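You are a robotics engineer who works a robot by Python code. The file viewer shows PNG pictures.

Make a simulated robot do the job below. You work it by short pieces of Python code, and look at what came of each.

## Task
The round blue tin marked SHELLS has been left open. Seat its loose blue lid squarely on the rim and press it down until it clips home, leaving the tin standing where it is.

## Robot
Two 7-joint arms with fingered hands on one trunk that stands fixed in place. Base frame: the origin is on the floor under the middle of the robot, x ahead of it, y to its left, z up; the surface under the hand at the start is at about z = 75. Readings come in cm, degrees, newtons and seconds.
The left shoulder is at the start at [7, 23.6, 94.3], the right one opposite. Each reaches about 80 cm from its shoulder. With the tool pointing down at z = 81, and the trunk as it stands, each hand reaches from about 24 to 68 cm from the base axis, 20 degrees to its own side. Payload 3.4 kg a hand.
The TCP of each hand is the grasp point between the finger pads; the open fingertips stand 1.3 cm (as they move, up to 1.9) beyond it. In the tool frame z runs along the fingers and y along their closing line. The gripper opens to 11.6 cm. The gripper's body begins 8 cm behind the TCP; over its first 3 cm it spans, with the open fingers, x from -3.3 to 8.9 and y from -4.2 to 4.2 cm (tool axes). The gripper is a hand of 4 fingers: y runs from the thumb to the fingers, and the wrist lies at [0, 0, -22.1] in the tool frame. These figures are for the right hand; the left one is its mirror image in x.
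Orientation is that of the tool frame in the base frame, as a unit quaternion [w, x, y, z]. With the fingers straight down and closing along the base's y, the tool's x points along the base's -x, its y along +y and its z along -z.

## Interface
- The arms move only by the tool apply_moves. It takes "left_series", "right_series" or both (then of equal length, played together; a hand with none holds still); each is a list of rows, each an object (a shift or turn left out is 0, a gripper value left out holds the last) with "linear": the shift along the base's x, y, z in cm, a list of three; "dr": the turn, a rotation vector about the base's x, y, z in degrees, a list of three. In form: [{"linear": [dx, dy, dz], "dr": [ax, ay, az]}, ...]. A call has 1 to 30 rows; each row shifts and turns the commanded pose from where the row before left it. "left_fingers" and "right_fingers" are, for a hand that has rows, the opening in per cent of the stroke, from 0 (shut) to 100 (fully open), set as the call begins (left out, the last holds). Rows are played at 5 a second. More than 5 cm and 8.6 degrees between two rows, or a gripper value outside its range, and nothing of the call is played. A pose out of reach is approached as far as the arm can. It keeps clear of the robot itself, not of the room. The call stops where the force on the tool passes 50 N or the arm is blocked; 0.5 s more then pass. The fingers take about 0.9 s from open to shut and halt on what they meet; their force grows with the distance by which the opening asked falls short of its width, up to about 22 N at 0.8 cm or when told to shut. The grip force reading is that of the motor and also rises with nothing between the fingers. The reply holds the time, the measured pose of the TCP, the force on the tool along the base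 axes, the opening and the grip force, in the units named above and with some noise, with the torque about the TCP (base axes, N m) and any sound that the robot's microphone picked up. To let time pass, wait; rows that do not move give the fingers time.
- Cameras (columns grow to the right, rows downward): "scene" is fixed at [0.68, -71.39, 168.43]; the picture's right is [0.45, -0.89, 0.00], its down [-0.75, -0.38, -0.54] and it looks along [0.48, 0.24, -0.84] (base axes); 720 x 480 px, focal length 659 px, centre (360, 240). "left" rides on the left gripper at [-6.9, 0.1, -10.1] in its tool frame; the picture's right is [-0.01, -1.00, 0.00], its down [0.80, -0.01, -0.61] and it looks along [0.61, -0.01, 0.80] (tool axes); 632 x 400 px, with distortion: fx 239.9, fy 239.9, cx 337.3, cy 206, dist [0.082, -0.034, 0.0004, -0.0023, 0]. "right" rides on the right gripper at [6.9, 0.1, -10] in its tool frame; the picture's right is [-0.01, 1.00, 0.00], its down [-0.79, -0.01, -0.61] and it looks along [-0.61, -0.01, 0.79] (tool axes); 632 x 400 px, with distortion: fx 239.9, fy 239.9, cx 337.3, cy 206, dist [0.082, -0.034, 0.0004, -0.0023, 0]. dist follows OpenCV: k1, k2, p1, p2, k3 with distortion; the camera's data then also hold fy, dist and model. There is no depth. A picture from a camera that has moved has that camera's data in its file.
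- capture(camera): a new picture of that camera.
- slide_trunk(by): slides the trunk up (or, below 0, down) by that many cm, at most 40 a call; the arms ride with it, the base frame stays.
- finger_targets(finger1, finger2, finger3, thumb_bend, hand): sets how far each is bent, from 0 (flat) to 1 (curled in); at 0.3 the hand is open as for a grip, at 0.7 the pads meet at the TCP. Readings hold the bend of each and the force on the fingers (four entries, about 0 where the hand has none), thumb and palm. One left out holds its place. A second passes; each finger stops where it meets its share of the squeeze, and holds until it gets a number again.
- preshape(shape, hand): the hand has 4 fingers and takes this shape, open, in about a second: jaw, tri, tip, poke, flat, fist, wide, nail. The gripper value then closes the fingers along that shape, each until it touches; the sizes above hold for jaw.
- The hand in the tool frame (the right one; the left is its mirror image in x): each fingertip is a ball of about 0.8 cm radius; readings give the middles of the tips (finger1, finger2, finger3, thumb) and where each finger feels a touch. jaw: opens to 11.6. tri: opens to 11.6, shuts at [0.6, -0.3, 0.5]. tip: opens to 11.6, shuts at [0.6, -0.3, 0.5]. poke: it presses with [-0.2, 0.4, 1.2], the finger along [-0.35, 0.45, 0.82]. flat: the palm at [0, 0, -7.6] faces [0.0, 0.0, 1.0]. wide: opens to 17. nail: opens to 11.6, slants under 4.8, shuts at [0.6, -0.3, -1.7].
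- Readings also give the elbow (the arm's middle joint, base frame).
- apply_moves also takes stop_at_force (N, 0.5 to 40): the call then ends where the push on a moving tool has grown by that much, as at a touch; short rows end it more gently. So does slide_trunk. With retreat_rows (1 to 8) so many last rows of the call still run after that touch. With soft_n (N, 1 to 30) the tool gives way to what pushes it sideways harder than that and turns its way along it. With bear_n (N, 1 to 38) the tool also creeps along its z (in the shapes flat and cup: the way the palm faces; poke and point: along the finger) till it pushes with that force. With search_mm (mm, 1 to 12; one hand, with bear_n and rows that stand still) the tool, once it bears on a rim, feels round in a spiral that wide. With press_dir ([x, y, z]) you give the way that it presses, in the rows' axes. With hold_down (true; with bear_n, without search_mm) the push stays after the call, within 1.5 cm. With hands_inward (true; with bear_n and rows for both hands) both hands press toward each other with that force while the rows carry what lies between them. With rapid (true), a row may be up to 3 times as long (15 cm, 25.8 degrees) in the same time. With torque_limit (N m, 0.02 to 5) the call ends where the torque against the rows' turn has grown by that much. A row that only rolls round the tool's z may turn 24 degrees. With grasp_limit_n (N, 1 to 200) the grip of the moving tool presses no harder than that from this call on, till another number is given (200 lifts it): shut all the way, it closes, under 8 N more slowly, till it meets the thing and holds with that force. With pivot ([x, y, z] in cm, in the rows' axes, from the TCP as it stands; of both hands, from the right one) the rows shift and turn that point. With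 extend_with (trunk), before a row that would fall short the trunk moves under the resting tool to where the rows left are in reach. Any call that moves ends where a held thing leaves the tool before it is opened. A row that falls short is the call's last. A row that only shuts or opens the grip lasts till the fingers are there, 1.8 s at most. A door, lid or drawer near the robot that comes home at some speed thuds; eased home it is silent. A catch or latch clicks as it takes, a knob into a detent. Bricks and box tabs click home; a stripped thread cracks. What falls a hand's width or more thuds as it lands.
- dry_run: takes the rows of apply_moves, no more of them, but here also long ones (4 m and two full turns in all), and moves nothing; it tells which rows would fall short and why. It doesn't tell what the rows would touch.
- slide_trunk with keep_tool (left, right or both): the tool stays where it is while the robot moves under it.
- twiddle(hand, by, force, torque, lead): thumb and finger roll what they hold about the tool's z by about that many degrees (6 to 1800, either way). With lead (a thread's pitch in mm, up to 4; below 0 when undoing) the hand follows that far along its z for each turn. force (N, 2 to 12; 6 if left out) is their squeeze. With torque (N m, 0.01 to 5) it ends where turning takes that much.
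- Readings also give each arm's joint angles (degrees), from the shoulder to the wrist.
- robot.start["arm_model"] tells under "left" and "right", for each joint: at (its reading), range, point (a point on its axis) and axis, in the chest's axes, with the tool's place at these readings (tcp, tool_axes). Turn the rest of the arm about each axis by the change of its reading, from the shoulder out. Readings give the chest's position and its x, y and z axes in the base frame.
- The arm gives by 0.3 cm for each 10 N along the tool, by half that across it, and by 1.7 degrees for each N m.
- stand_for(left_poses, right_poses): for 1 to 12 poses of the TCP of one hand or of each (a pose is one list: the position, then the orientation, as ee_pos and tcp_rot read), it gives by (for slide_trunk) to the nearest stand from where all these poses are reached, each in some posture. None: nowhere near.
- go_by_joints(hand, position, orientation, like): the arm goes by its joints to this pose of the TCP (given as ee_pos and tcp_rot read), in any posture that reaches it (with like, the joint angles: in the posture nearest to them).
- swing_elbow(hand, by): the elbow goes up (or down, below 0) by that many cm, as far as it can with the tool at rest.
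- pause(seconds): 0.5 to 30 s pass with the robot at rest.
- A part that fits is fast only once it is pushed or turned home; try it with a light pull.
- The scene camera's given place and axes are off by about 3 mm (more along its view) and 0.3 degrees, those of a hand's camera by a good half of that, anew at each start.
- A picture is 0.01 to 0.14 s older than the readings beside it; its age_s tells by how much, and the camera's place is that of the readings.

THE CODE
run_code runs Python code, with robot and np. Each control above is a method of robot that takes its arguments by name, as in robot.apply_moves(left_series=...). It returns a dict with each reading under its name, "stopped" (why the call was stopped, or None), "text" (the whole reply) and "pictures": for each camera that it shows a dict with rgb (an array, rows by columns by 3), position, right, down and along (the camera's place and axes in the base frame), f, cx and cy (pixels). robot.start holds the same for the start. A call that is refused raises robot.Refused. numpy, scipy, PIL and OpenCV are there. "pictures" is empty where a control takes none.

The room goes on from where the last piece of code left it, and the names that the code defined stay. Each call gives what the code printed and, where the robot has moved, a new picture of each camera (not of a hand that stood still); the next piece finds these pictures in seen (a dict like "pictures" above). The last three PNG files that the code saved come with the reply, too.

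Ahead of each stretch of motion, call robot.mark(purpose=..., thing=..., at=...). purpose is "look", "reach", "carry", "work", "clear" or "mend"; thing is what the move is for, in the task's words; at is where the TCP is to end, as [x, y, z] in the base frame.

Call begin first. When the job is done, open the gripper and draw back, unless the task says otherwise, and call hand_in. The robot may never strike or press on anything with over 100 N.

Request:
begin()

```text
The code runs in /workdir/runs/start0.
time: 0.0
left_ee_pos: [47.75, -2.12, 100.68]
left_tcp_rot: [0.0, 0.0, 1.0, 0.0]
left_force: [0.0, 0.3, 0.6]
left_moment: [0.03, -0.02, 0.0]
left_gripper_width: 11.61
left_grip_force: 0.1
left_shape: jaw
left_bend: [0.3, 0.3, 0.3, 0.3]
left_finger forces: [0.0, 0.0, 0.1, 0.0, 0.0, 0.1]
left_fingertips: [[-1.92, 6.57, 0.44], [1.87, 6.65, 0.44], [1.94, -6.55, 0.5], [-1.9, -6.57, 0.49]]
left_joint angles: [122.2, -4.6, -83.2, 43.3, -69.1, 115.1, -35.4]
left_elbow: [29.65, 18.72, 108.95]
right_ee_pos: [30.83, -43.15, 105.88]
right_tcp_rot: [0.0, 0.0, 1.0, 0.001]
right_force: [-0.4, 0.2, -1.4]
right_moment: [0.0, 0.0, 0.01]
right_gripper_width: 11.6
right_grip_force: 0.1
right_shape: jaw
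right_bend: [0.3, 0.3, 0.3, 0.3]
right_finger forces: [0.1, 0.1, 0.1, 0.1, 0.0, 0.0]
right_fingertips: [[1.8, 6.68, 0.53], [-1.89, 6.6, 0.56], [-1.95, -6.62, 0.49], [1.94, -6.56, 0.49]]
right_joint angles: [17.9, 146.7, -4.6, 87.5, -34.8, 107.4, 84.6]
right_elbow: [2.66, -38.8, 116.82]
trunk travel left (down, up): [-45.0, 49.0]
chest position: [0.3, -0.11, 94.36]
chest axes: [[1.0, 0.0002, -0.002], [-0.0002, 1.0, 0.0015], [0.002, -0.0015, 1.0]]
at 0 s; pictures: scene, right, left
```

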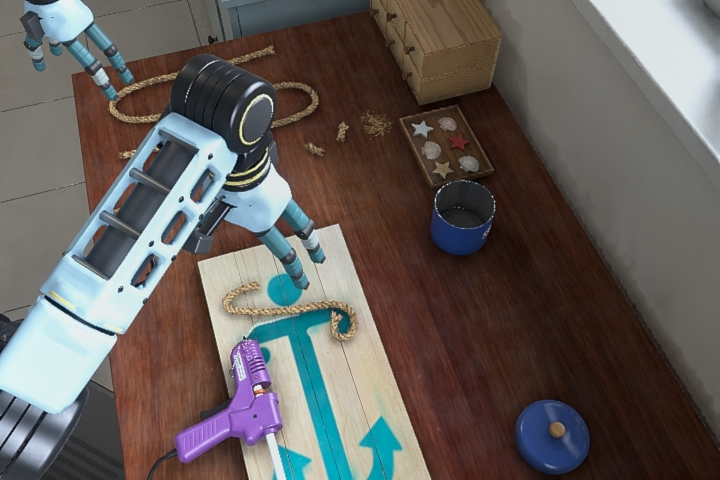

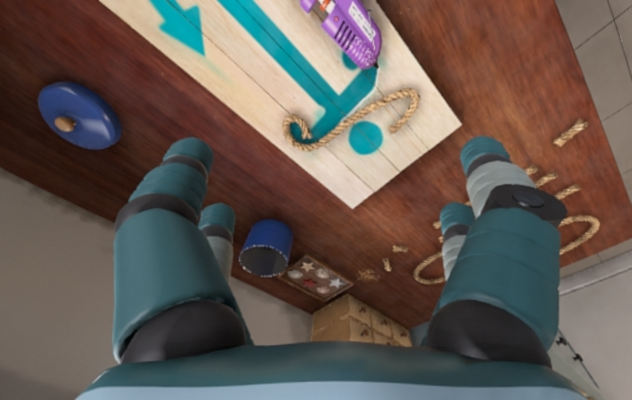

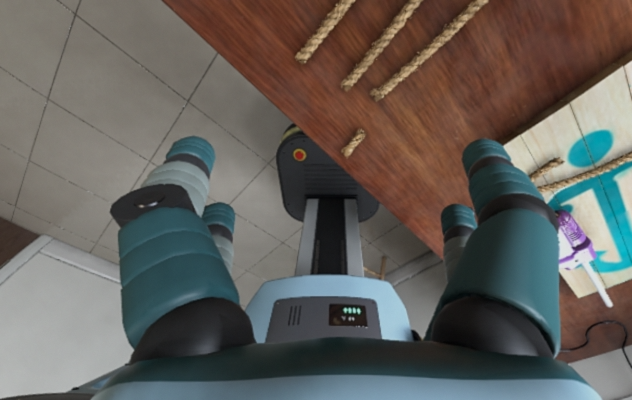

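```python
import numpy as np, cv2
from PIL import Image
S=robot.start
print(S.keys())
for k,p in S['pictures'].items():
    print(k,{a:(np.round(b,4).tolist() if a not in('rgb','model') else None) for a,b in p.items()})
print(S['arm_model'])
def crop(p,box,name,s=6):
    im=Image.fromarray(p['rgb']).crop(box)
    im=im.resize((im.width*s,im.height*s),Image.BICUBIC); im.save(name)
crop(S['pictures']['scene'],(410,160,520,270),'a.png',8)
crop(S['pictures']['scene'],(500,385,610,480),'b.png',8)
crop(S['pictures']['right'],(20,60,320,300),'c.png',4)
```

```text
dict_keys(['stopped', 'text', 'time', 'left_ee_pos', 'left_tcp_rot', 'left_force', 'left_moment', 'left_gripper_width', 'left_grip_force', 'left_shape', 'left_bend', 'left_finger forces', 'left_fingertips', 'left_joint angles', 'left_elbow', 'right_ee_pos', 'right_tcp_rot', 'right_force', 'right_moment', 'right_gripper_width', 'right_grip_force', 'right_shape', 'right_bend', 'right_finger forces', 'right_fingertips', 'right_joint angles', 'right_elbow', 'trunk travel left (down, up)', 'chest position', 'chest axes', 'pictures', 'arm_model'])
scene {'position': [0.68, -71.39, 168.43], 'right': [0.4525, -0.8918, 0.0], 'down': [-0.7502, -0.3807, -0.5406], 'along': [0.4821, 0.2446, -0.8413], 'f': 659.4, 'cx': 360.0, 'cy': 240.0, 'age_s': 0.089, 'rgb': None}
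right {'position': [24.09, -43.14, 116.01], 'right': [0.0107, 1.0, 0.0032], 'down': [0.7957, -0.0105, 0.6056], 'along': [0.6056, -0.004, -0.7958], 'f': 239.9, 'cx': 337.3, 'cy': 206.0, 'fy': 239.9, 'dist': [0.082, -0.034, 0.0004, -0.0023, 0.0], 'model': None, 'age_s': 0.099, 'rgb': None}
left {'position': [54.57, -1.99, 110.74], 'right': [0.0095, -1.0, -0.0008], 'down': [-0.7946, -0.0081, 0.6071], 'along': [-0.6071, -0.0052, -0.7946], 'f': 239.9, 'cx': 337.3, 'cy': 206.0, 'fy': 239.9, 'dist': [0.082, -0.034, 0.0004, -0.0023, 0.0], 'model': None, 'age_s': 0.079, 'rgb': None}
{'left': {'at': [122.21, -4.62, -83.19, 43.34, -69.14, 115.15, -35.35], 'range': [[-66.0, 170.0], [-23.0, 147.0], [-147.0, 147.0], [2.0, 144.0], [-164.0, 164.0], [-115.0, 115.0], [-172.0, 172.0]], 'point': [[6.81, 17.06, 0.0], [6.81, 23.75, -0.01], [13.72, 23.1, 4.36], [29.47, 18.73, 14.74], [36.48, 13.48, 19.82], [47.26, -1.74, 28.66], [47.28, -1.75, 23.16]], 'axis': [[0.0, -1.0, 0.0015], [-0.5347, 0.0013, 0.8451], [-0.8423, 0.0797, -0.5331], [0.5228, -0.1195, -0.844], [-0.5227, 0.7372, -0.4281], [0.8154, 0.5788, 0.0013], [-0.0031, 0.0022, 1.0]], 'slides': [False, False, False, False, False, False, False], 'tcp': [47.33, -1.78, 6.51], 'tool_axes': [[-1.0, -0.0003, -0.0031], [-0.0003, 1.0, -0.0022], [0.0031, -0.0022, -1.0]]}, 'right': {'at': [17.93, 146.73, -4.58, 87.55, -34.79, 107.37, 84.6], 'range': [[-66.0, 170.0], [-23.0, 147.0], [-147.0, 147.0], [2.0, 144.0], [-164.0, 164.0], [-115.0, 115.0], [-172.0, 172.0]], 'point': [[6.81, -16.78, 0.05], [6.81, -23.47, 0.06], [4.68, -27.96, 6.59], [2.48, -38.63, 22.59], [10.84, -41.06, 27.76], [30.44, -42.91, 33.97], [30.45, -42.92, 28.47]], 'axis': [[0.0, -1.0, 0.0015], [-0.9508, -0.0005, -0.3097], [-0.259, -0.5473, 0.7958], [-0.0935, 0.8343, 0.5434], [0.9494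, -0.0897, 0.3011], [0.0943, 0.9955, -0.0009], [0.0026, -0.0011, -1.0]], 'slides': [False, False, False, False, False, False, False], 'tcp': [30.49, -42.93, 11.83], 'tool_axes': [[-1.0, 0.0002, -0.0026], [0.0002, 1.0, -0.0011], [0.0026, -0.0011, -1.0]]}}
at 0 s; pictures: a.png, b.png, c.png
```

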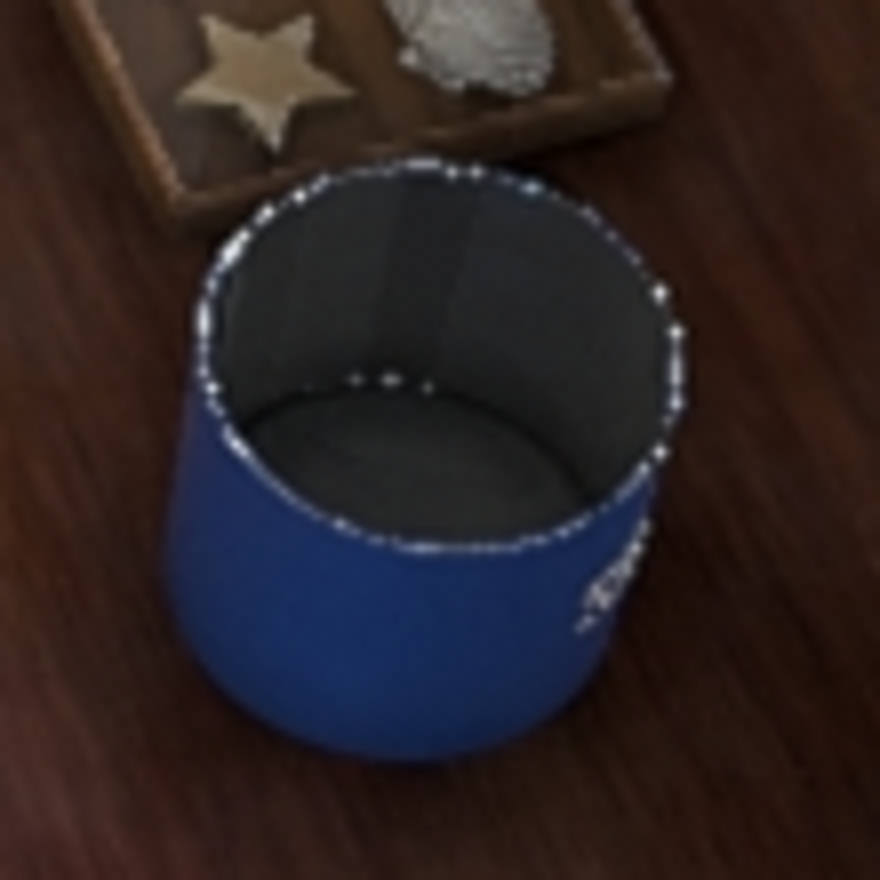

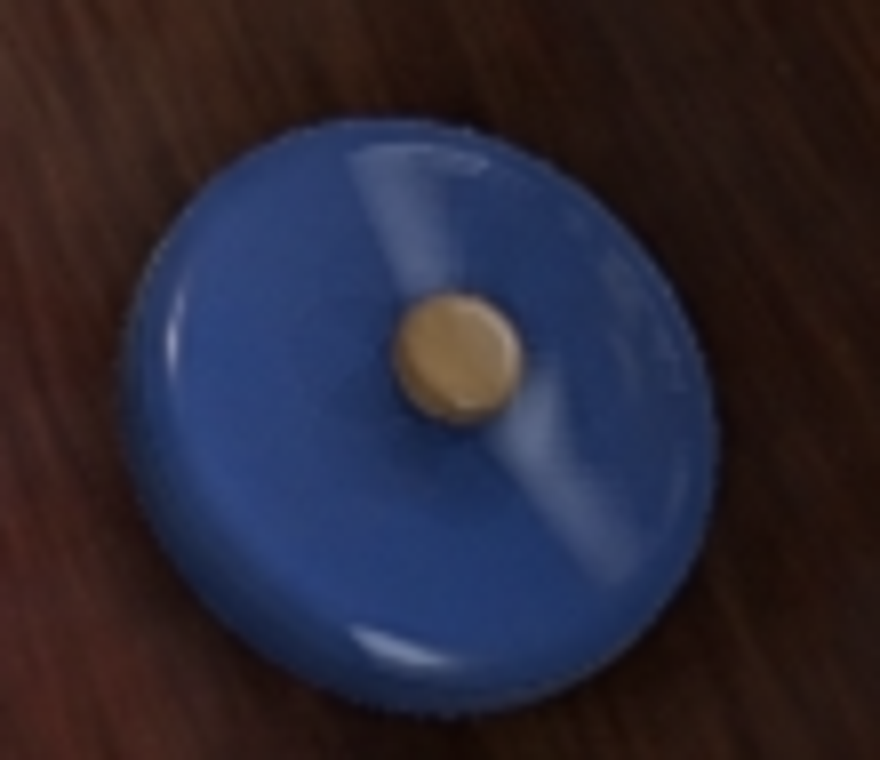

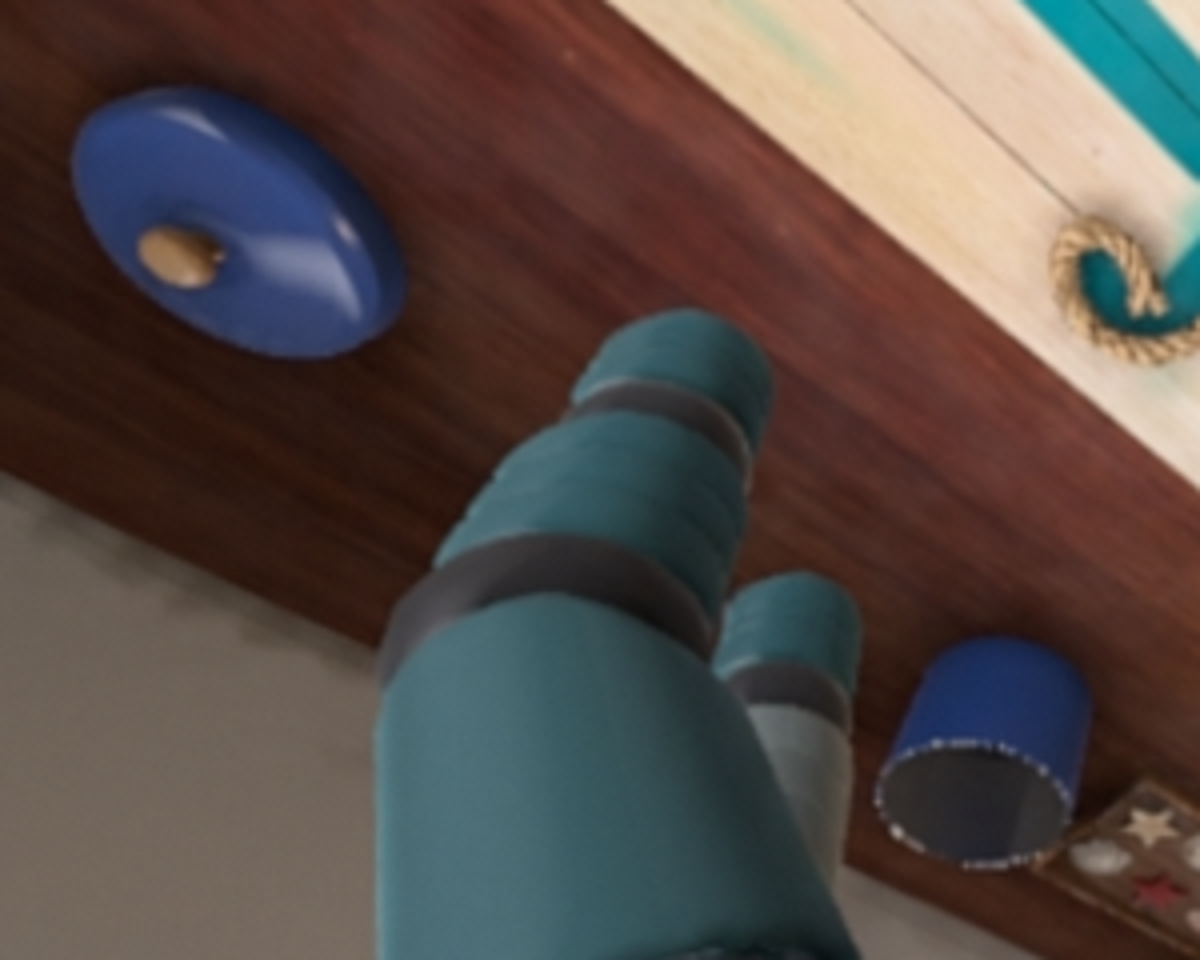

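```python
from scipy.optimize import least_squares
def ray(p,u,v):
    if p.get('dist') is not None:
        K=np.array([[p['f'],0,p['cx']],[0,p.get('fy',p['f']),p['cy']],[0,0,1]])
        x,y=cv2.undistortPointsIter(np.array([[[u,v]]],float),K,np.array(p['dist'],float),None,None,(3,100,1e-9))[0,0]
    else: x,y=(u-p['cx'])/p['f'],(v-p['cy'])/p['f']
    d=x*np.array(p['right'])+y*np.array(p['down'])+np.array(p['along'])
    return np.array(p['position'],float),d/np.linalg.norm(d)
def proj(p,P):
    P=np.atleast_2d(P)-np.array(p['position'])
    c=np.stack([P@np.array(p[k]) for k in('right','down','along')],1)
    K=np.array([[p['f'],0,p['cx']],[0,p.get('fy',p['f']),p['cy']],[0,0,1]])
    d=np.array(p['dist'],float) if p.get('dist') is not None else np.zeros(5)
    return cv2.projectPoints(c,np.zeros(3),np.zeros(3),K,d)[0][:,0]
def onz(p,u,v,z):
    o,d=ray(p,u,v); return o+d*(z-o[2])/d[2]
def tri(obs):
    A=np.zeros((3,3));b=np.zeros(3)
    for p,u,v in obs:
        o,d=ray(p,u,v);M=np.eye(3)-np.outer(d,d);A+=M;b+=M@o
    X=np.linalg.solve(A,b)
    return X,[np.round(proj(p,X)[0]-[u,v],2) for p,u,v in obs]
sc=S['pictures']['scene'];r0=S['pictures']['right']
def un(pts,box,s): return [(box[0]+x/s-0.5,box[1]+y/s-0.5) for x,y in pts]
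print('knob',tri([(sc,*un([(462,352)],(500,385),8)[0]),(r0,*un([(173,260)],(20,60),4)[0])]))
rimS=un([(425,163),(535,187),(590,213),(661,292),(677,332),(677,400),(661,452),(600,510),(525,541),(425,548),(342,524),(236,443),(212,388),(203,320),(232,250),(268,212),(305,194)],(410,160),8)
rimR=un([(878,797),(895,762),(945,744),(985,746),(1030,765),(1062,790),(1072,815),(1045,850),(1005,864),(968,863),(915,842),(888,820)],(20,60),4)
def cres(p,pts,x,y,z,r):
    return [np.hypot(*(onz(p,u,v,z)[:2]-[x,y]))-r for u,v in pts]
f=least_squares(lambda a:cres(sc,rimS,*a)+cres(r0,rimR,*a),[60,-55,85,5]);print(f.x,np.round(f.fun,2))
botS=un([(170,600),(215,680),(300,738),(410,762),(510,742),(580,690)],(410,160),8)
for z in (74,75,76):
    print(z,least_squares(lambda a:cres(sc,botS,a[0],a[1],z,f.x[3]),[60,-55]).x)
# board corners and others
print(tri([(sc,339,224),(r0,353,208)]),tri([(sc,198,262),(r0,461,124)]))
lidS=un([(380,118),(480,135),(600,200),(690,320),(718,430),(690,560),(600,665),(450,716),(300,678),(180,560),(122,400),(150,260),(250,158)],(500,385),8)
lidR=un([(72,165),(100,108),(180,87),(270,115),(350,175),(405,265),(385,330),(300,360),(200,330),(110,250)],(20,60),4)
f2=least_squares(lambda a:cres(sc,lidS,*a)+cres(r0,lidR,*a),[40,-85,77,5]);print(f2.x,np.round(f2.fun,2))
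```

```text
knob (array([ 36.61082123, -83.09312749,  79.37757841]), [array([-0.3 ,  0.67]), array([0.14, 0.74])])
[ 63.07202965 -58.4335689   83.32148415   4.70179042] [ 0.13  0.07  0.14  0.07  0.05 -0.04 -0.   -0.09 -0.1  -0.04 -0.05  0.05
  0.01  0.1   0.1   0.12  0.02  0.16  0.17  0.1   0.01 -0.25 -0.08  0.02
 -0.22 -0.13 -0.13 -0.2   0.03]
74 [ 63.96238045 -58.18117249]
75 [ 63.3539304  -58.30773513]
76 [ 62.7454706  -58.43431042]
(array([ 54.53163689, -40.10630669,  76.69938193]), [array([-0.02, -0.19]), array([-0.09, -0.15])]) (array([ 38.25177718, -22.41843961,  75.09358973]), [array([0.08, 0.02]), array([ 0.08, -0.02])])
[ 36.61164831 -83.08643528  76.29029646   5.30546015] [-0.06 -0.01  0.09  0.03 -0.07 -0.27 -0.32 -0.14 -0.05 -0.18 -0.22 -0.28
 -0.28  0.22 -0.08  0.07  0.36  0.5   0.34 -0.24 -0.03  0.35  0.27]
at 0 s; pictures: none, as the robot has not moved
```

```python
from scipy.spatial.transform import Rotation as R, Slerp
def q2R(q): return R.from_quat([q[1],q[2],q[3],q[0]])
def R2q(r):
    x,y,z,w=r.as_quat(); return [w,x,y,z]
R0=q2R([0,0,1,0])
def ori(yaw,tilt): return R.from_euler('z',yaw,degrees=True)*R.from_euler('y',-tilt,degrees=True)*R0
print(ori(-64,35).as_matrix().round(2))
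def row(p0,r0_,p1,r1): return {'linear':(np.array(p1)-np.array(p0)).tolist(),'dr':(r1*r0_.inv()).as_rotvec(degrees=True).tolist()}
p0=np.array(S['right_ee_pos']);rr0=q2R(S['right_tcp_rot'])
for t in (20,25,30,35,40):
    W=[(p0,rr0),([34,-78,86],ori(-62,t)),([36.6,-83.1,78.7],ori(-62,t)),([36.6,-83.1,90],ori(-62,t)),([51,-72,90.5],ori(-46,t)),([63,-58.4,90],ori(-32,t)),([63,-58.4,85.5],ori(-32,t))]
    rows=[row(*W[i],*W[i+1]) for i in range(len(W)-1)]
    d=robot.dry_run(right_series=rows)
    print(t,d['text'] if isinstance(d,dict) else d)
```

```text
[[-0.36  0.9   0.25]
 [ 0.74  0.44 -0.52]
 [-0.57  0.   -0.82]]
20 right hand would fall short: row 2, 3, 4, 5, 6 (row 2: joint 1 at its end (1 is at the shoulder); short by 1.7 cm and 0.0 degrees; no clear posture reaches the last pose from here; it does with the tool turned by [6.0, -29.0, 7.0] degrees about the base axes; with extend_with the robot looks for a place from which the rows are in reach)
right fingertips at the last pose, as now bent (base frame): [[65.1, -51.9, 84.5], [68.1, -53.8, 85.8], [61.1, -65.0, 85.8], [58.1, -63.1, 84.5]]
25 right hand would fall short: row 3, 4, 5 (row 3: the arm is stretched; short by 4.8 cm and 0.0 degrees; another posture of the arm reaches the last pose; with extend_with the robot looks for a place from which the rows are in reach)
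right fingertips at the last pose, as now bent (base frame): [[65.2, -52.0, 84.3], [68.1, -53.8, 85.9], [61.1, -65.0, 86.0], [58.2, -63.2, 84.3]]
30 every row is in reach
right fingertips at the last pose, as now bent (base frame): [[65.3, -52.1, 84.2], [68.1, -53.8, 86.1], [61.1, -65.0, 86.1], [58.3, -63.2, 84.2]]
35 every row is in reach
right fingertips at the last pose, as now bent (base frame): [[65.4, -52.1, 84.1], [68.0, -53.8, 86.3], [61.0, -65.0, 86.3], [58.4, -63.3, 84.1]]
40 every row is in reach
right fingertips at the last pose, as now bent (base frame): [[65.5, -52.2, 84.0], [68.0, -53.7, 86.4], [61.0, -64.9, 86.4], [58.5, -63.4, 84.0]]
at 0 s; pictures: scene
```

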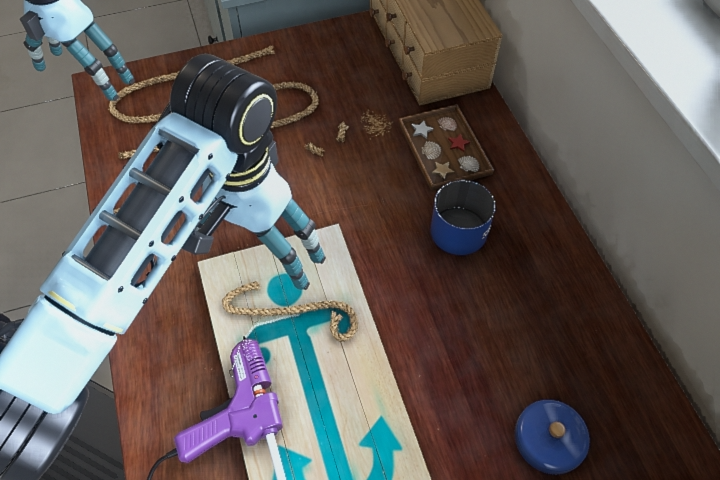

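```python
def show(r,keys=('time','stopped','right_ee_pos','right_tcp_rot','right_force','right_moment','right_gripper_width','right_grip_force','right_bend','right_finger forces','right_fingertips','right_joint angles','right_elbow','chest position')):
    for k in keys: print(k,r.get(k))
def path_rows(W,step=3.5,astep=6.5,ease=True,nmin=2):
    # smooth path through waypoints [(pos,rot)...]
    from scipy.interpolate import CubicSpline
    P=np.array([w[0] for w in W],float);Rs=R.concatenate([w[1] for w in W])
    seg=[max(np.linalg.norm(P[i+1]-P[i])/step,np.degrees((Rs[i+1]*Rs[i].inv()).magnitude())/astep,1e-3) for i in range(len(W)-1)]
    s=np.r_[0,np.cumsum(seg)];n=max(nmin,int(np.ceil(s[-1]*(1.25 if ease else 1))))
    t=np.linspace(0,1,n+1)
    if ease: t=0.5*t+0.5*(3*t**2-2*t**3)
    t=np.clip(t*s[-1],0,s[-1])
    pp=CubicSpline(s,P,bc_type='natural')(t);rr=Slerp(s,Rs)(t)
    return [row(pp[i],rr[i],pp[i+1],rr[i+1]) for i in range(n)]
TILT=32
pre=np.array([35.2,-80.2,85.0])
robot.mark(purpose='reach',thing='blue lid',at=pre.tolist())
r=robot.preshape(shape='tip',hand='right');show(r)
p0=np.array(r['right_ee_pos']);rr0=q2R(r['right_tcp_rot'])
rows=path_rows([(p0,rr0),([33.6,-64,97],ori(-36,19)),(pre,ori(-63,TILT))])
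print(len(rows),robot.dry_run(right_series=rows)['text'])
```

```text
time 0.9
stopped None
right_ee_pos [30.83, -43.14, 105.91]
right_tcp_rot [0.0, 0.0, 1.0, 0.001]
right_force [-0.2, 0.2, 0.5]
right_moment [0.01, 0.01, 0.01]
right_gripper_width 11.6
right_grip_force 0.1
right_bend [0.3, 0.3, 0.3, 0.3]
right_finger forces [0.0, 0.1, 0.0, 0.0, 0.0, 0.0]
right_fingertips [[1.8, 6.68, 0.53], [-1.89, 6.6, 0.56], [-1.95, -6.62, 0.49], [1.94, -6.56, 0.49]]
right_joint angles [17.8, 146.8, -4.5, 87.4, -34.7, 107.5, 84.6]
right_elbow [2.83, -38.58, 116.95]
chest position [0.3, -0.11, 94.36]
16 every row is in reach
right fingertips at the last pose, as now bent (base frame): [[40.5, -76.0, 83.6], [41.9, -78.9, 85.6], [30.1, -84.9, 85.6], [28.7, -82.0, 83.6]]
at 1 s; pictures: scene
```

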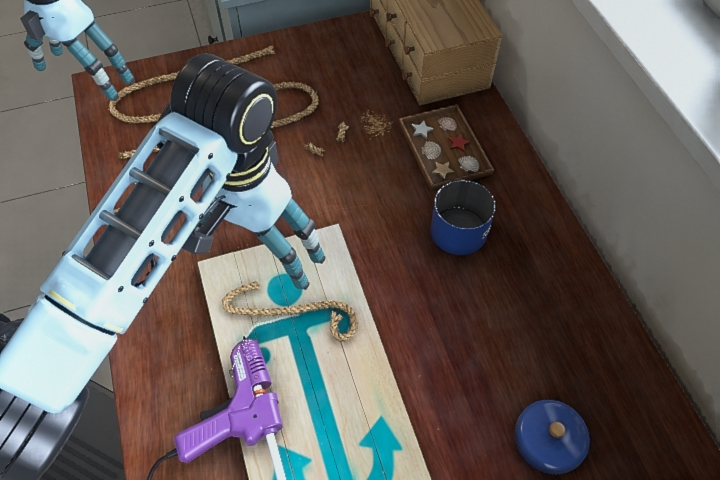

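```python
r=robot.apply_moves(right_series=rows,right_fingers=42);show(r)
cmd=(pre.copy(),ori(-63,TILT))
pic1=r['pictures']
```

```text
time 5.4
stopped None
right_ee_pos [35.07, -80.32, 85.08]
right_tcp_rot [0.234, 0.502, 0.82, -0.143]
right_force [-0.6, -0.3, 0.4]
right_moment [0.03, 0.0, 0.02]
right_gripper_width 4.93
right_grip_force 0.1
right_bend [0.53, 0.53, 0.53, 0.53]
right_finger forces [0.0, 0.1, 0.0, 0.0, 0.0, 0.0]
right_fingertips [[1.95, 3.21, 0.46], [-1.91, 3.24, 0.45], [-1.95, -3.23, 0.47], [1.9, -3.33, 0.4]]
right_joint angles [11.4, 116.0, -32.6, 63.1, -73.8, 56.8, 120.0]
right_elbow [7.68, -48.94, 105.22]
chest position [0.18, -0.22, 94.29]
at 5 s; pictures: scene, right
```

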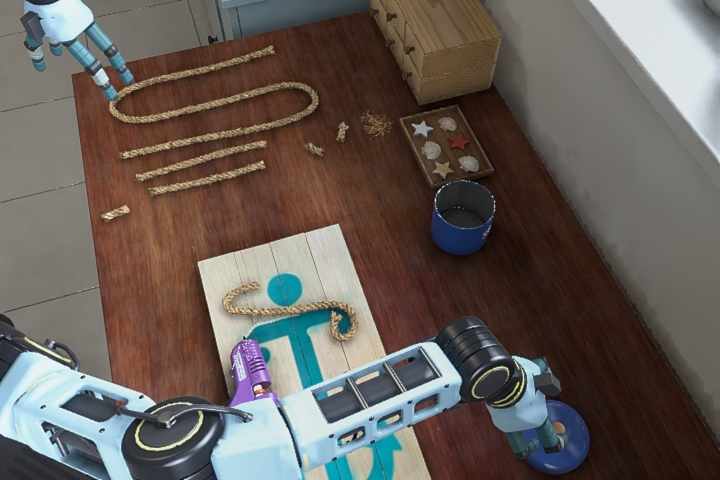

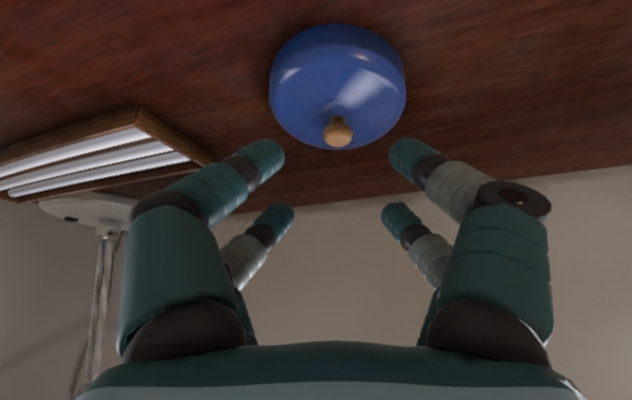

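```python
r1=seen['right'];print({a:(np.round(b,4).tolist() if a not in('rgb','model') else None) for a,b in r1.items()})
def crop2(p,box,name,s=6,g=0.7):
    a=(255*(p['rgb']/255.)**g).astype(np.uint8)
    im=Image.fromarray(a).crop(box)
    im=im.resize((im.width*s,im.height*s),Image.BICUBIC); im.save(name)
crop2(r1,(255,10,425,170),'a.png',6)
crop2(r1,(310,100,370,160),'b.png',14)
crop2(seen['scene'],(480,340,610,480),'c.png',6)
```

```text
{'position': [30.16, -70.28, 90.04], 'right': [0.8943, 0.4473, 0.0042], 'down': [0.1552, -0.3193, 0.9349], 'along': [0.4196, -0.8354, -0.355], 'f': 239.9, 'cx': 337.3, 'cy': 206.0, 'fy': 239.9, 'dist': [0.082, -0.034, 0.0004, -0.0023, 0.0], 'model': None, 'age_s': 0.076, 'rgb': None}
at 5 s; pictures: a.png, b.png, c.png
```

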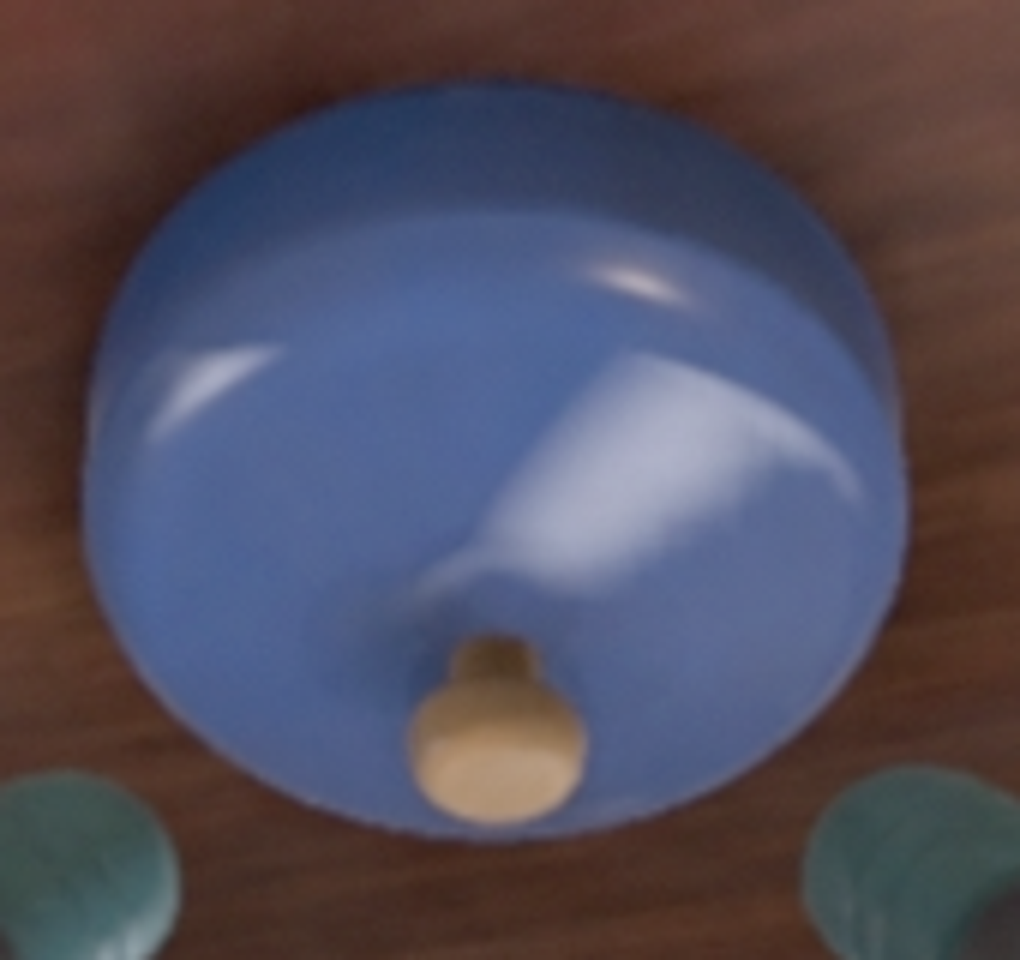

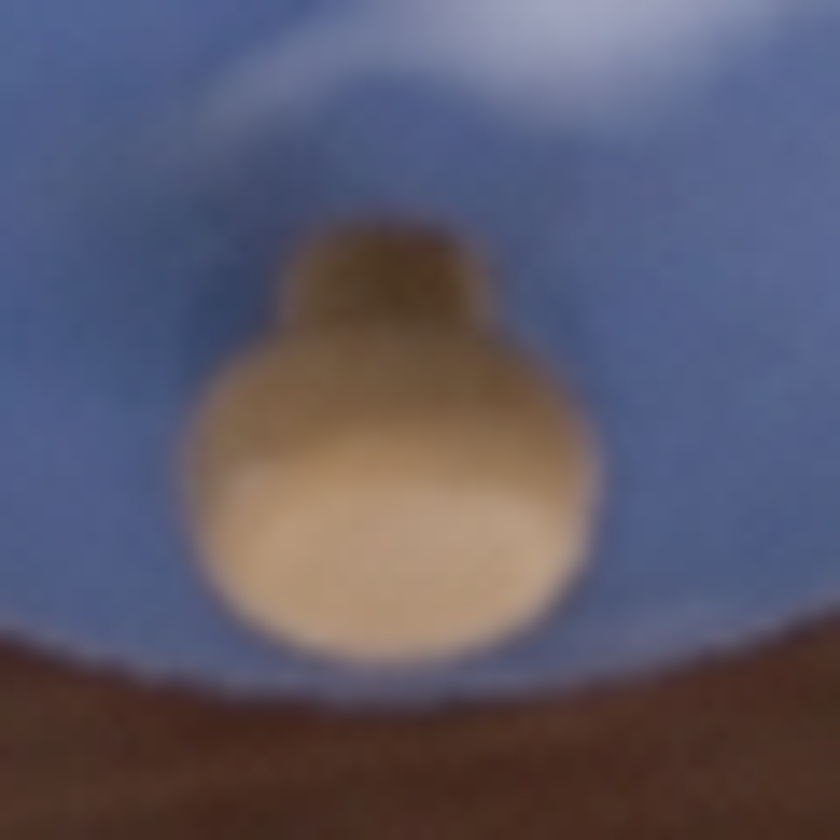

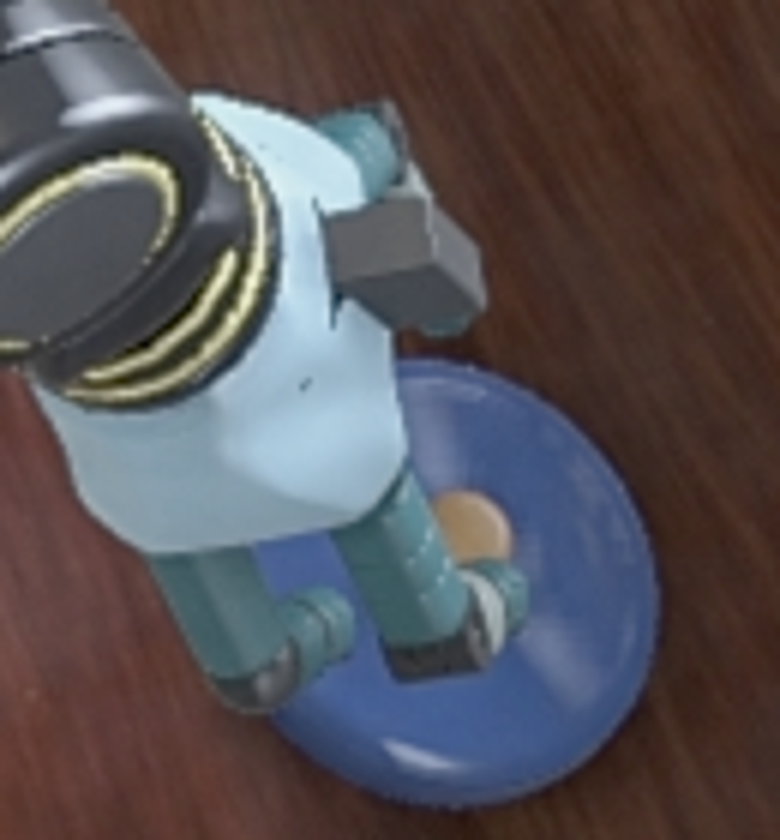

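```python
rr=q2R(r['right_tcp_rot']);pp=np.array(r['right_ee_pos'])
tips=pp+rr.apply(r['right_fingertips']);print(tips.round(2))
print('tips proj',proj(r1,tips).round(1))
print('tips seen',un([(72,880),(912,874)],(255,10),6))
kt=un([(397,560)],(310,100),14)[0]
print('knob top',tri([(sc,*un([(466,350)],(500,385),8)[0]),(r0,*un([(170,262)],(20,60),4)[0]),(r1,*kt)]))
bot=un([(495,76),(350,103),(250,150),(170,220),(115,310),(640,100),(740,150),(820,225),(875,320)],(255,10),6)
for z in (74.7,75,75.3): 
    f=least_squares(lambda a:cres(r1,bot,a[0],a[1],z,a[2]),[36,-83,5]);print(z,f.x.round(2),f.fun.round(2))
def height(p,u,v,c,rad=0):
    o,d=ray(p,u,v);h=np.hypot(*d[:2]);dist=np.dot(np.array(c)-o[:2],d[:2]/h)-rad
    return o[2]+d[2]/h*dist, np.cross(d[:2]/h,np.array(c)-o[:2])
for c in ([36.6,-83.1],[36.5,-82.9]):
    print(c)
    print('skirt bottom',height(r1,*bot[0],c,5.0))
    print('skirt top',height(r1,*un([(500,212)],(255,10),6)[0],c,5.0))
    print('stem base',height(r1,*un([(385,215)],(310,100),14)[0],c,0.5))
    print('widest',height(r1,*un([(391,485)],(310,100),14)[0],c))
    print('top',height(r1,*kt,c))
    print('far',height(r1,*un([(495,842)],(255,10),6)[0],c,-4.6))
K=np.array([36.6,-83.1,78.8]);dep=(K-r1['position'])@np.array(r1['along']);print(dep,30/240*dep,15.3/240*dep)
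```

```text
[[ 37.29 -77.6   83.66]
 [ 38.8  -80.5   85.71]
 [ 33.06 -83.49  85.71]
 [ 31.47 -80.58  83.74]]
tips proj [[402.6 152.4]
 [392.4 215.7]
 [278.9 216.8]
 [263.4 154.9]]
tips seen [(266.5, 156.16666666666666), (406.5, 155.16666666666666)]
knob top (array([ 36.6508487 , -83.12300021,  79.49392735]), [array([-0.28,  0.5 ]), array([0.19, 0.79]), array([-0.38, -0.16])])
74.7 [ 36.87 -83.57   5.03] [ 0.02 -0.02 -0.01 -0.01  0.02  0.02  0.   -0.02  0.  ]
75 [ 36.74 -83.31   4.93] [ 0.02 -0.02 -0.01 -0.01  0.01  0.02  0.   -0.02  0.  ]
75.3 [ 36.61 -83.05   4.84] [ 0.02 -0.02 -0.01 -0.01  0.01  0.02  0.   -0.02  0.  ]
[36.6, -83.1]
skirt bottom (np.float64(75.45985790805999), array(-0.07273176))
skirt top (np.float64(77.19645346282452), array(-0.12456289))
stem base (np.float64(77.832605572292), array(-0.01399019))
widest (np.float64(79.08527451641028), array(-0.03576813))
top (np.float64(79.53879516102064), array(-0.06365046))
far (np.float64(77.29896306829026), array(0.0014628))
[36.5, -82.9]
skirt bottom (np.float64(75.80866835167272), array(-0.07117995))
skirt top (np.float64(77.50372018233827), array(-0.12220326))
stem base (np.float64(78.02973983848678), array(-0.01335393))
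widest (np.float64(79.2560138568292), array(-0.03479243))
top (np.float64(79.70246537558083), array(-0.0622402))
far (np.float64(77.44933160015253), array(0.00185822))
17.402251999999997 2.1752814999999996 1.1093935649999997
at 5 s; pictures: none, as the robot has not moved
```

```python
TILT=36
PIN=np.array([1.92,-0.03,0.45])
Rg=ori(-63,TILT);knob=np.array([36.53,-83.22,78.85])
pg=knob-Rg.apply(PIN);print(pg)
p0=np.array(r['right_ee_pos']);rr0=q2R(r['right_tcp_rot'])
Rt=ori(-32,TILT)
W=[(p0,rr0),(pg,Rg),(pg+[0,0.5,6],Rg),(np.array([54,-67,90])-ori(-40,TILT).apply(PIN),ori(-40,TILT)),(np.array([63.1,-58.4,89])-Rt.apply(PIN),Rt),(np.array([63.1,-58.4,85])-Rt.apply(PIN),Rt)]
t=robot.dry_run(right_series=[row(*W[i],*W[i+1]) for i in range(len(W)-1)])['text'];print(t)
if t.startswith('every'):
    robot.mark(purpose='reach',thing='blue lid',at=pg.tolist())
    rows=path_rows([(p0,rr0),(pg+[-0.45,0.9,2.2],ori(-63,35)),(pg,Rg)],step=1.5)
    r=robot.apply_moves(right_series=rows,right_fingers=36);show(r)
    print('pinch',np.array(r['right_ee_pos'])+q2R(r['right_tcp_rot']).apply(PIN))
    r2=r['pictures']['right'];crop2(r2,(220,60,450,240),'a.png',5)
```

```text
[ 37.14183736 -84.35471775  80.34260533]
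every row is in reach
right fingertips at the last pose, as now bent (base frame): [[65.0, -55.6, 84.9], [67.6, -57.2, 87.2], [64.2, -62.6, 87.2], [61.5, -61.0, 85.0]]
time 7.1
stopped None
right_ee_pos [37.32, -84.46, 80.34]
right_tcp_rot [0.262, 0.498, 0.811, -0.163]
right_force [0.1, -0.5, 0.4]
right_moment [-0.02, -0.02, 0.01]
right_gripper_width 4.21
right_grip_force 0.0
right_bend [0.56, 0.56, 0.56, 0.55]
right_finger forces [0.0, 0.1, 0.0, 0.0, 0.0, 0.0]
right_fingertips [[1.87, 2.94, 0.53], [-1.86, 2.91, 0.51], [-1.95, -2.97, 0.47], [1.91, -2.9, 0.39]]
right_joint angles [-5.9, 105.1, -15.1, 50.4, -80.8, 50.7, 117.3]
right_elbow [10.45, -50.22, 100.55]
chest position [0.17, -0.23, 94.38]
pinch [ 36.70608537 -83.32412083  78.84913201]
Traceback (most recent call last):
  File "code8", line 15, in <module>
    r2=r['pictures']['right'];crop2(r2,(220,60,450,240),'a.png',5)
       ~~~~~~~~~~~~~^^^^^^^^^
KeyError: 'right'
at 7 s; pictures: scene, right
```

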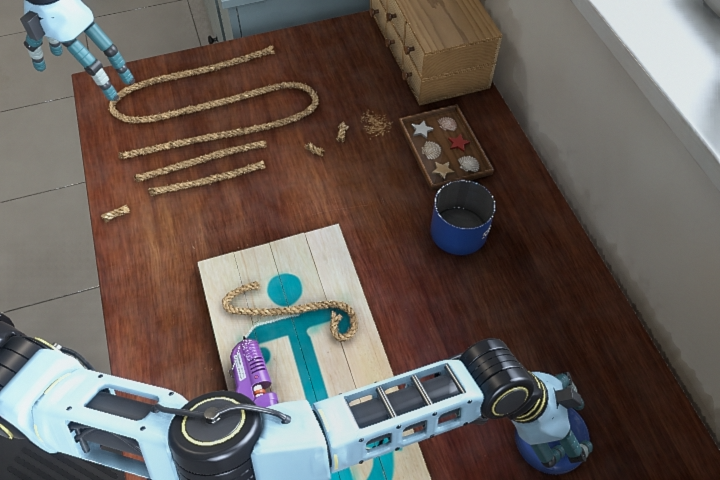

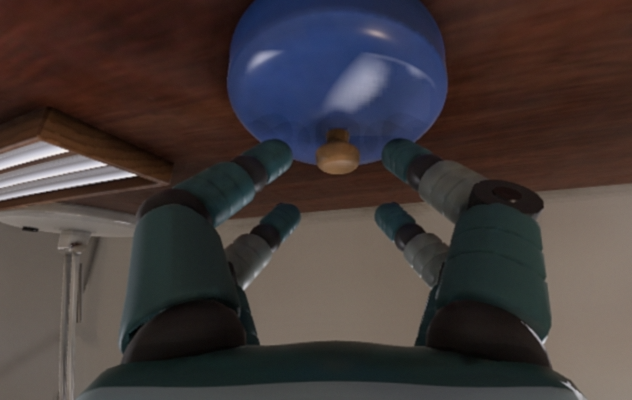

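```python
r2=seen['right'];crop2(r2,(240,110,440,200),'a.png',6)
rg=r
rr=q2R(r['right_tcp_rot']);pp=np.array(r['right_ee_pos'])
tips=pp+rr.apply(r['right_fingertips']);print(tips.round(2));print(proj(r2,tips).round(1))
crop2(r2,(307,115,367,180),'b.png',14)
crop2(r2,(215,0,465,190),'c.png',4)
```

```text
[[ 39.4  -82.06  78.8 ]
 [ 40.73 -84.76  81.01]
 [ 35.51 -87.45  81.11]
 [ 34.13 -84.6   78.91]]
[[397.5 156.2]
 [387.5 216.2]
 [285.3 218.6]
 [274.8 157.6]]
at 7 s; pictures: a.png, b.png, c.png
```

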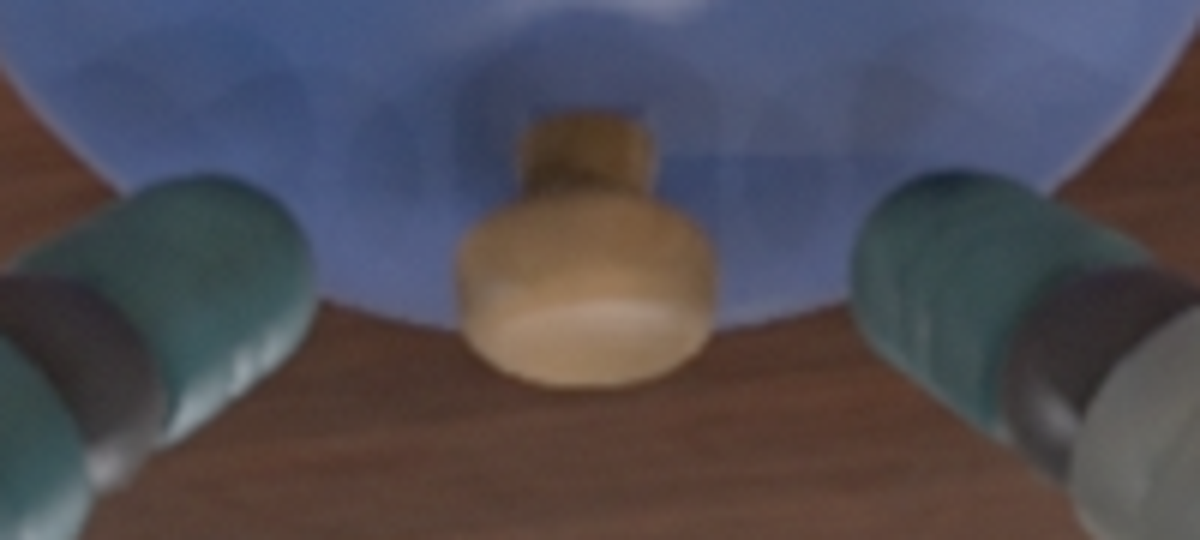

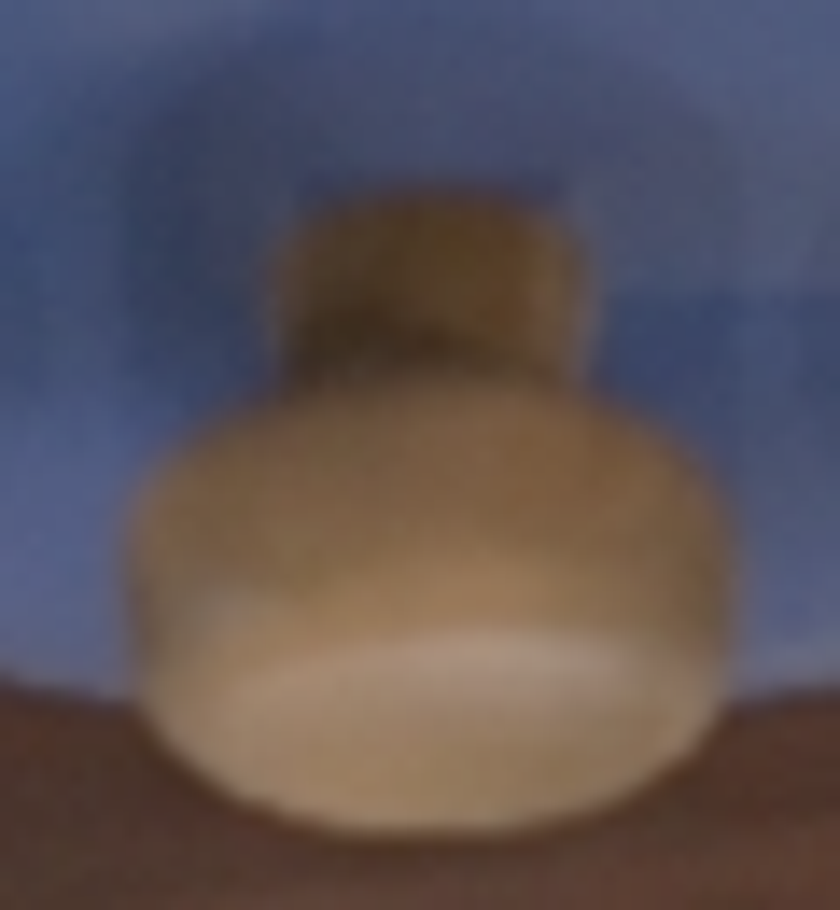

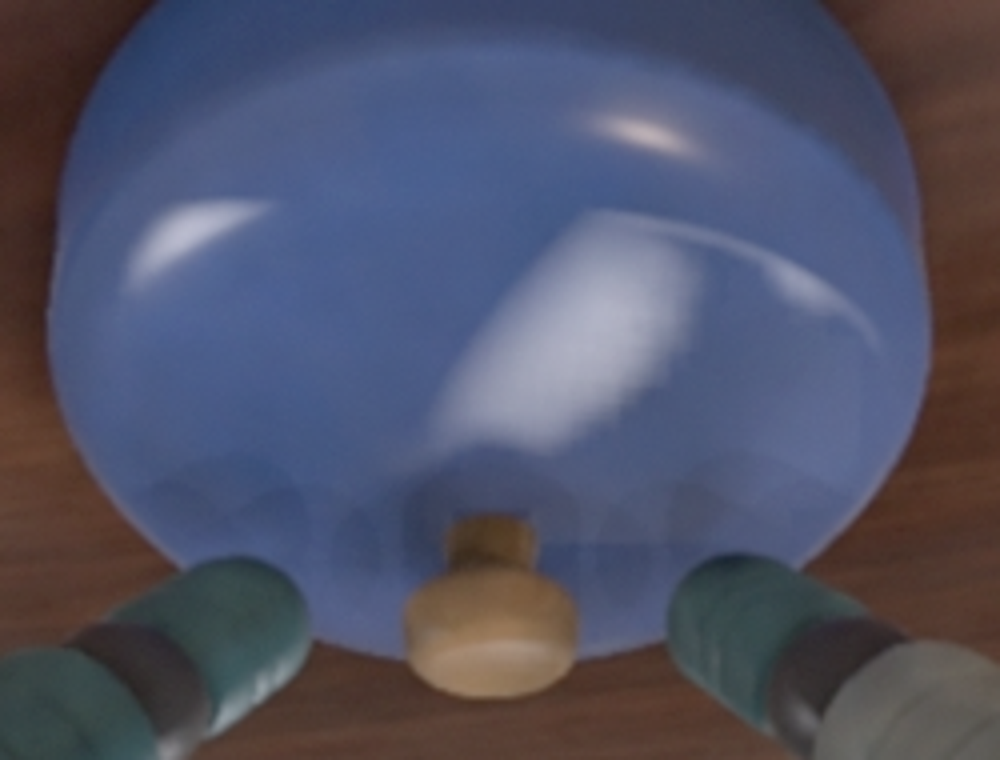

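```python
# fit knob head (cylinder w/ side silhouette) from widths
def dep(p,P): return (np.array(P)-p['position'])@np.array(p['along'])
hm1=un([(391,485)],(310,100),14)[0]; hm2=un([(433,610)],(307,115),14)[0]
X,e=tri([(r1,*hm1),(r2,*hm2)]);print(X,e,dep(r1,X)*30.1/240,dep(r2,X)*43.7/240)
kt2=un([(436,730)],(307,115),14)[0]
print(tri([(r1,*kt),(r2,*kt2)]))
print(tri([(r1,*un([(385,215)],(310,100),14)[0]),(r2,*un([(433,185)],(307,115),14)[0])]))
# lid silhouette widths
for p,a,b in ((r1,un([(82,500)],(255,10),6)[0],un([(908,500)],(255,10),6)[0]),(r2,un([(48,325)],(215,0),4)[0],un([(932,325)],(215,0),4)[0])):
    for z in (76.6,76.9,77.2):
        A=onz(p,*a,z);B=onz(p,*b,z);print(z,np.linalg.norm(A-B)/2,(A+B)/2)
print('in tool',rr.inv().apply(X-pp))
```

```text
[ 36.71180205 -83.18612176  78.98870931] [array([ 0.38, -0.01]), array([-0.51,  0.01])] 2.1890373560519096 2.062698120420467
(array([ 36.75815848, -83.23729244,  79.39723052]), [array([ 0.24, -0.01]), array([-0.3 ,  0.01])])
(array([ 36.52201694, -82.82626541,  77.63886055]), [array([ 0.57, -0.01]), array([-0.82,  0.01])])
76.6 4.799197384098075 [ 36.0994389  -82.02323891  76.6       ]
76.9 4.692072442488739 [ 35.96686214 -81.76111304  76.9       ]
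77.2 4.58494750087941 [ 35.83428538 -81.49898718  77.2       ]
76.6 4.513187381913648 [ 35.84731744 -81.38070869  76.6       ]
76.9 4.339157020143193 [ 35.70513296 -81.09764794  76.9       ]
77.2 4.165126658372745 [ 35.56294849 -80.8145872   77.2       ]
in tool [1.93559107 0.03691076 0.26604861]
at 7 s; pictures: none, as the robot has not moved
```

```python
from scipy.ndimage import map_coordinates, gaussian_filter
def az(p,u,v):
    o,d=ray(p,u,v);return np.degrees(np.arctan2(d[1],d[0]))
def edge_row(img,v,u0,u1):
    us=np.arange(u0,u1,0.05);val=map_coordinates(img,[np.full_like(us,v),us],order=3)
    a,b=val[:20].mean(),val[-20:].mean();m=(a+b)/2
    i=np.where(np.diff(np.sign(val-m))!=0)[0];return us[i].mean()
def chan(p): 
    a=p['rgb'].astype(float);return a[...,2]-a[...,0]
out={}
for nm,p,rowsL,LL,RR,rowsK,KL,KR in (('r1',r1,range(70,100,4),(263,277),(399,413),range(131,138,2),(318,327),(348,357)),('r2',r2,range(50,95,6),(221,237),(439,455),range(153,162,2),(311,321),(355,364))):
    c=chan(p)
    L=[az(p,edge_row(c,v,*LL),v) for v in rowsL];Rr=[az(p,edge_row(c,v,*RR),v) for v in rowsL]
    kl=[az(p,edge_row(c,v,*KL),v) for v in rowsK];kr=[az(p,edge_row(c,v,*KR),v) for v in rowsK]
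    print(nm,p['position'],np.round(L,2),np.round(Rr,2),np.round(kl,2),np.round(kr,2),sep='\n')
    out[nm]=((max(Rr)-min(L))/2,(max(kr)-min(kl))/2)
    d=np.hypot(*(X[:2]-p['position'][:2]));print('d',d,'R',d*np.sin(np.radians(out[nm])))
```

```text
r1
[ 30.16 -70.28  90.04]
[-83.29 -83.24 -83.17 -83.14 -83.16 -83.18 -83.09 -82.87]
[-43.06 -43.24 -43.34 -43.32 -43.23 -43.16 -43.23 -43.39]
[-67.36 -67.42 -67.33 -67.22]
[-59.11 -59.06 -59.09 -59.19]
d 14.473910632837507 R [4.97791161 1.05562484]
r2
[ 32.16 -74.04  84.38]
[-92.41 -92.23 -92.14 -92.14 -92.15 -92.1  -91.92 -91.62]
[-34.26 -34.52 -34.83 -34.72 -34.66 -34.69 -34.86 -35.14]
[-69.25 -69.27 -69.24 -69.19 -69.06]
[-57.69 -57.64 -57.65 -57.72 -57.8 ]
d 10.216185450828187 R [4.96486414 1.03584141]
at 7 s; pictures: none, as the robot has not moved
```

```python
Z={'linear':[0,0,0],'dr':[0,0,0]}
r=robot.apply_moves(right_series=[Z,Z],right_fingers=0);show(r);print(r['text'])
```

```text
time 9.2
stopped None
right_ee_pos [37.34, -84.45, 80.35]
right_tcp_rot [0.262, 0.498, 0.811, -0.163]
right_force [0.4, 0.7, -0.1]
right_moment [0.02, -0.03, 0.02]
right_gripper_width 1.11
right_grip_force 21.8
right_bend [0.64, 0.71, 0.71, 0.63]
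right_finger forces [3.3, 0.1, 0.0, 0.0, 3.0, 0.1]
right_fingertips [[1.9, 1.57, 0.48], [-1.82, 0.64, 0.5], [-1.9, -0.59, 0.6], [1.96, -1.61, 0.37]]
right_joint angles [-5.9, 105.1, -15.1, 50.5, -80.8, 50.7, 117.3]
right_elbow [10.45, -50.22, 100.55]
chest position [0.18, -0.22, 94.38]
time: 9.2
left_ee_pos: [47.75, -2.13, 100.67]
left_tcp_rot: [0.0, 0.0, 1.0, 0.001]
left_force: [0.6, 0.1, 0.4]
left_mean force: [-0.02, 0.01, -0.07]
left_moment: [-0.01, 0.02, -0.02]
left_gripper_width: 11.61
left_grip_force: 0.0
left_shape: jaw
left_bend: [0.3, 0.3, 0.3, 0.3]
left_finger forces: [0.1, 0.0, 0.1, 0.0, 0.0, 0.1]
left_fingertips: [[-1.92, 6.57, 0.44], [1.87, 6.65, 0.44], [1.94, -6.55, 0.5], [-1.9, -6.57, 0.49]]
left_joint angles: [122.1, -4.2, -83.2, 44.0, -69.1, 115.1, -35.1]
left_elbow: [29.74, 18.89, 109.12]
right_ee_pos: [37.34, -84.45, 80.35]
right_tcp_rot: [0.262, 0.498, 0.811, -0.163]
right_force: [0.4, 0.7, -0.1]
right_mean force: [0.0, 0.03, 0.17]
right_moment: [0.02, -0.03, 0.02]
right_gripper_width: 1.11
right_grip_force: 21.8
right_shape: tip
right_bend: [0.64, 0.71, 0.71, 0.63]
right_finger forces: [3.3, 0.1, 0.0, 0.0, 3.0, 0.1]
right_fingertips: [[1.9, 1.57, 0.48], [-1.82, 0.64, 0.5], [-1.9, -0.59, 0.6], [1.96, -1.61, 0.37]]
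right_touch: [[1.92, 0.99, 0.57], -, -, [1.93, -1.12, 0.65]]
right_joint angles: [-5.9, 105.1, -15.1, 50.5, -80.8, 50.7, 117.3]
right_elbow: [10.45, -50.22, 100.55]
right joints allow a turn about the tool's z of: [60.0, -290.0]
trunk travel left (down, up): [-45.0, 49.0]
chest position: [0.18, -0.22, 94.38]
chest axes: [[1.0, 0.0001, -0.0023], [0.0, 1.0, 0.0024], [0.0023, -0.0024, 1.0]]
at 9 s; pictures: scene, right
```

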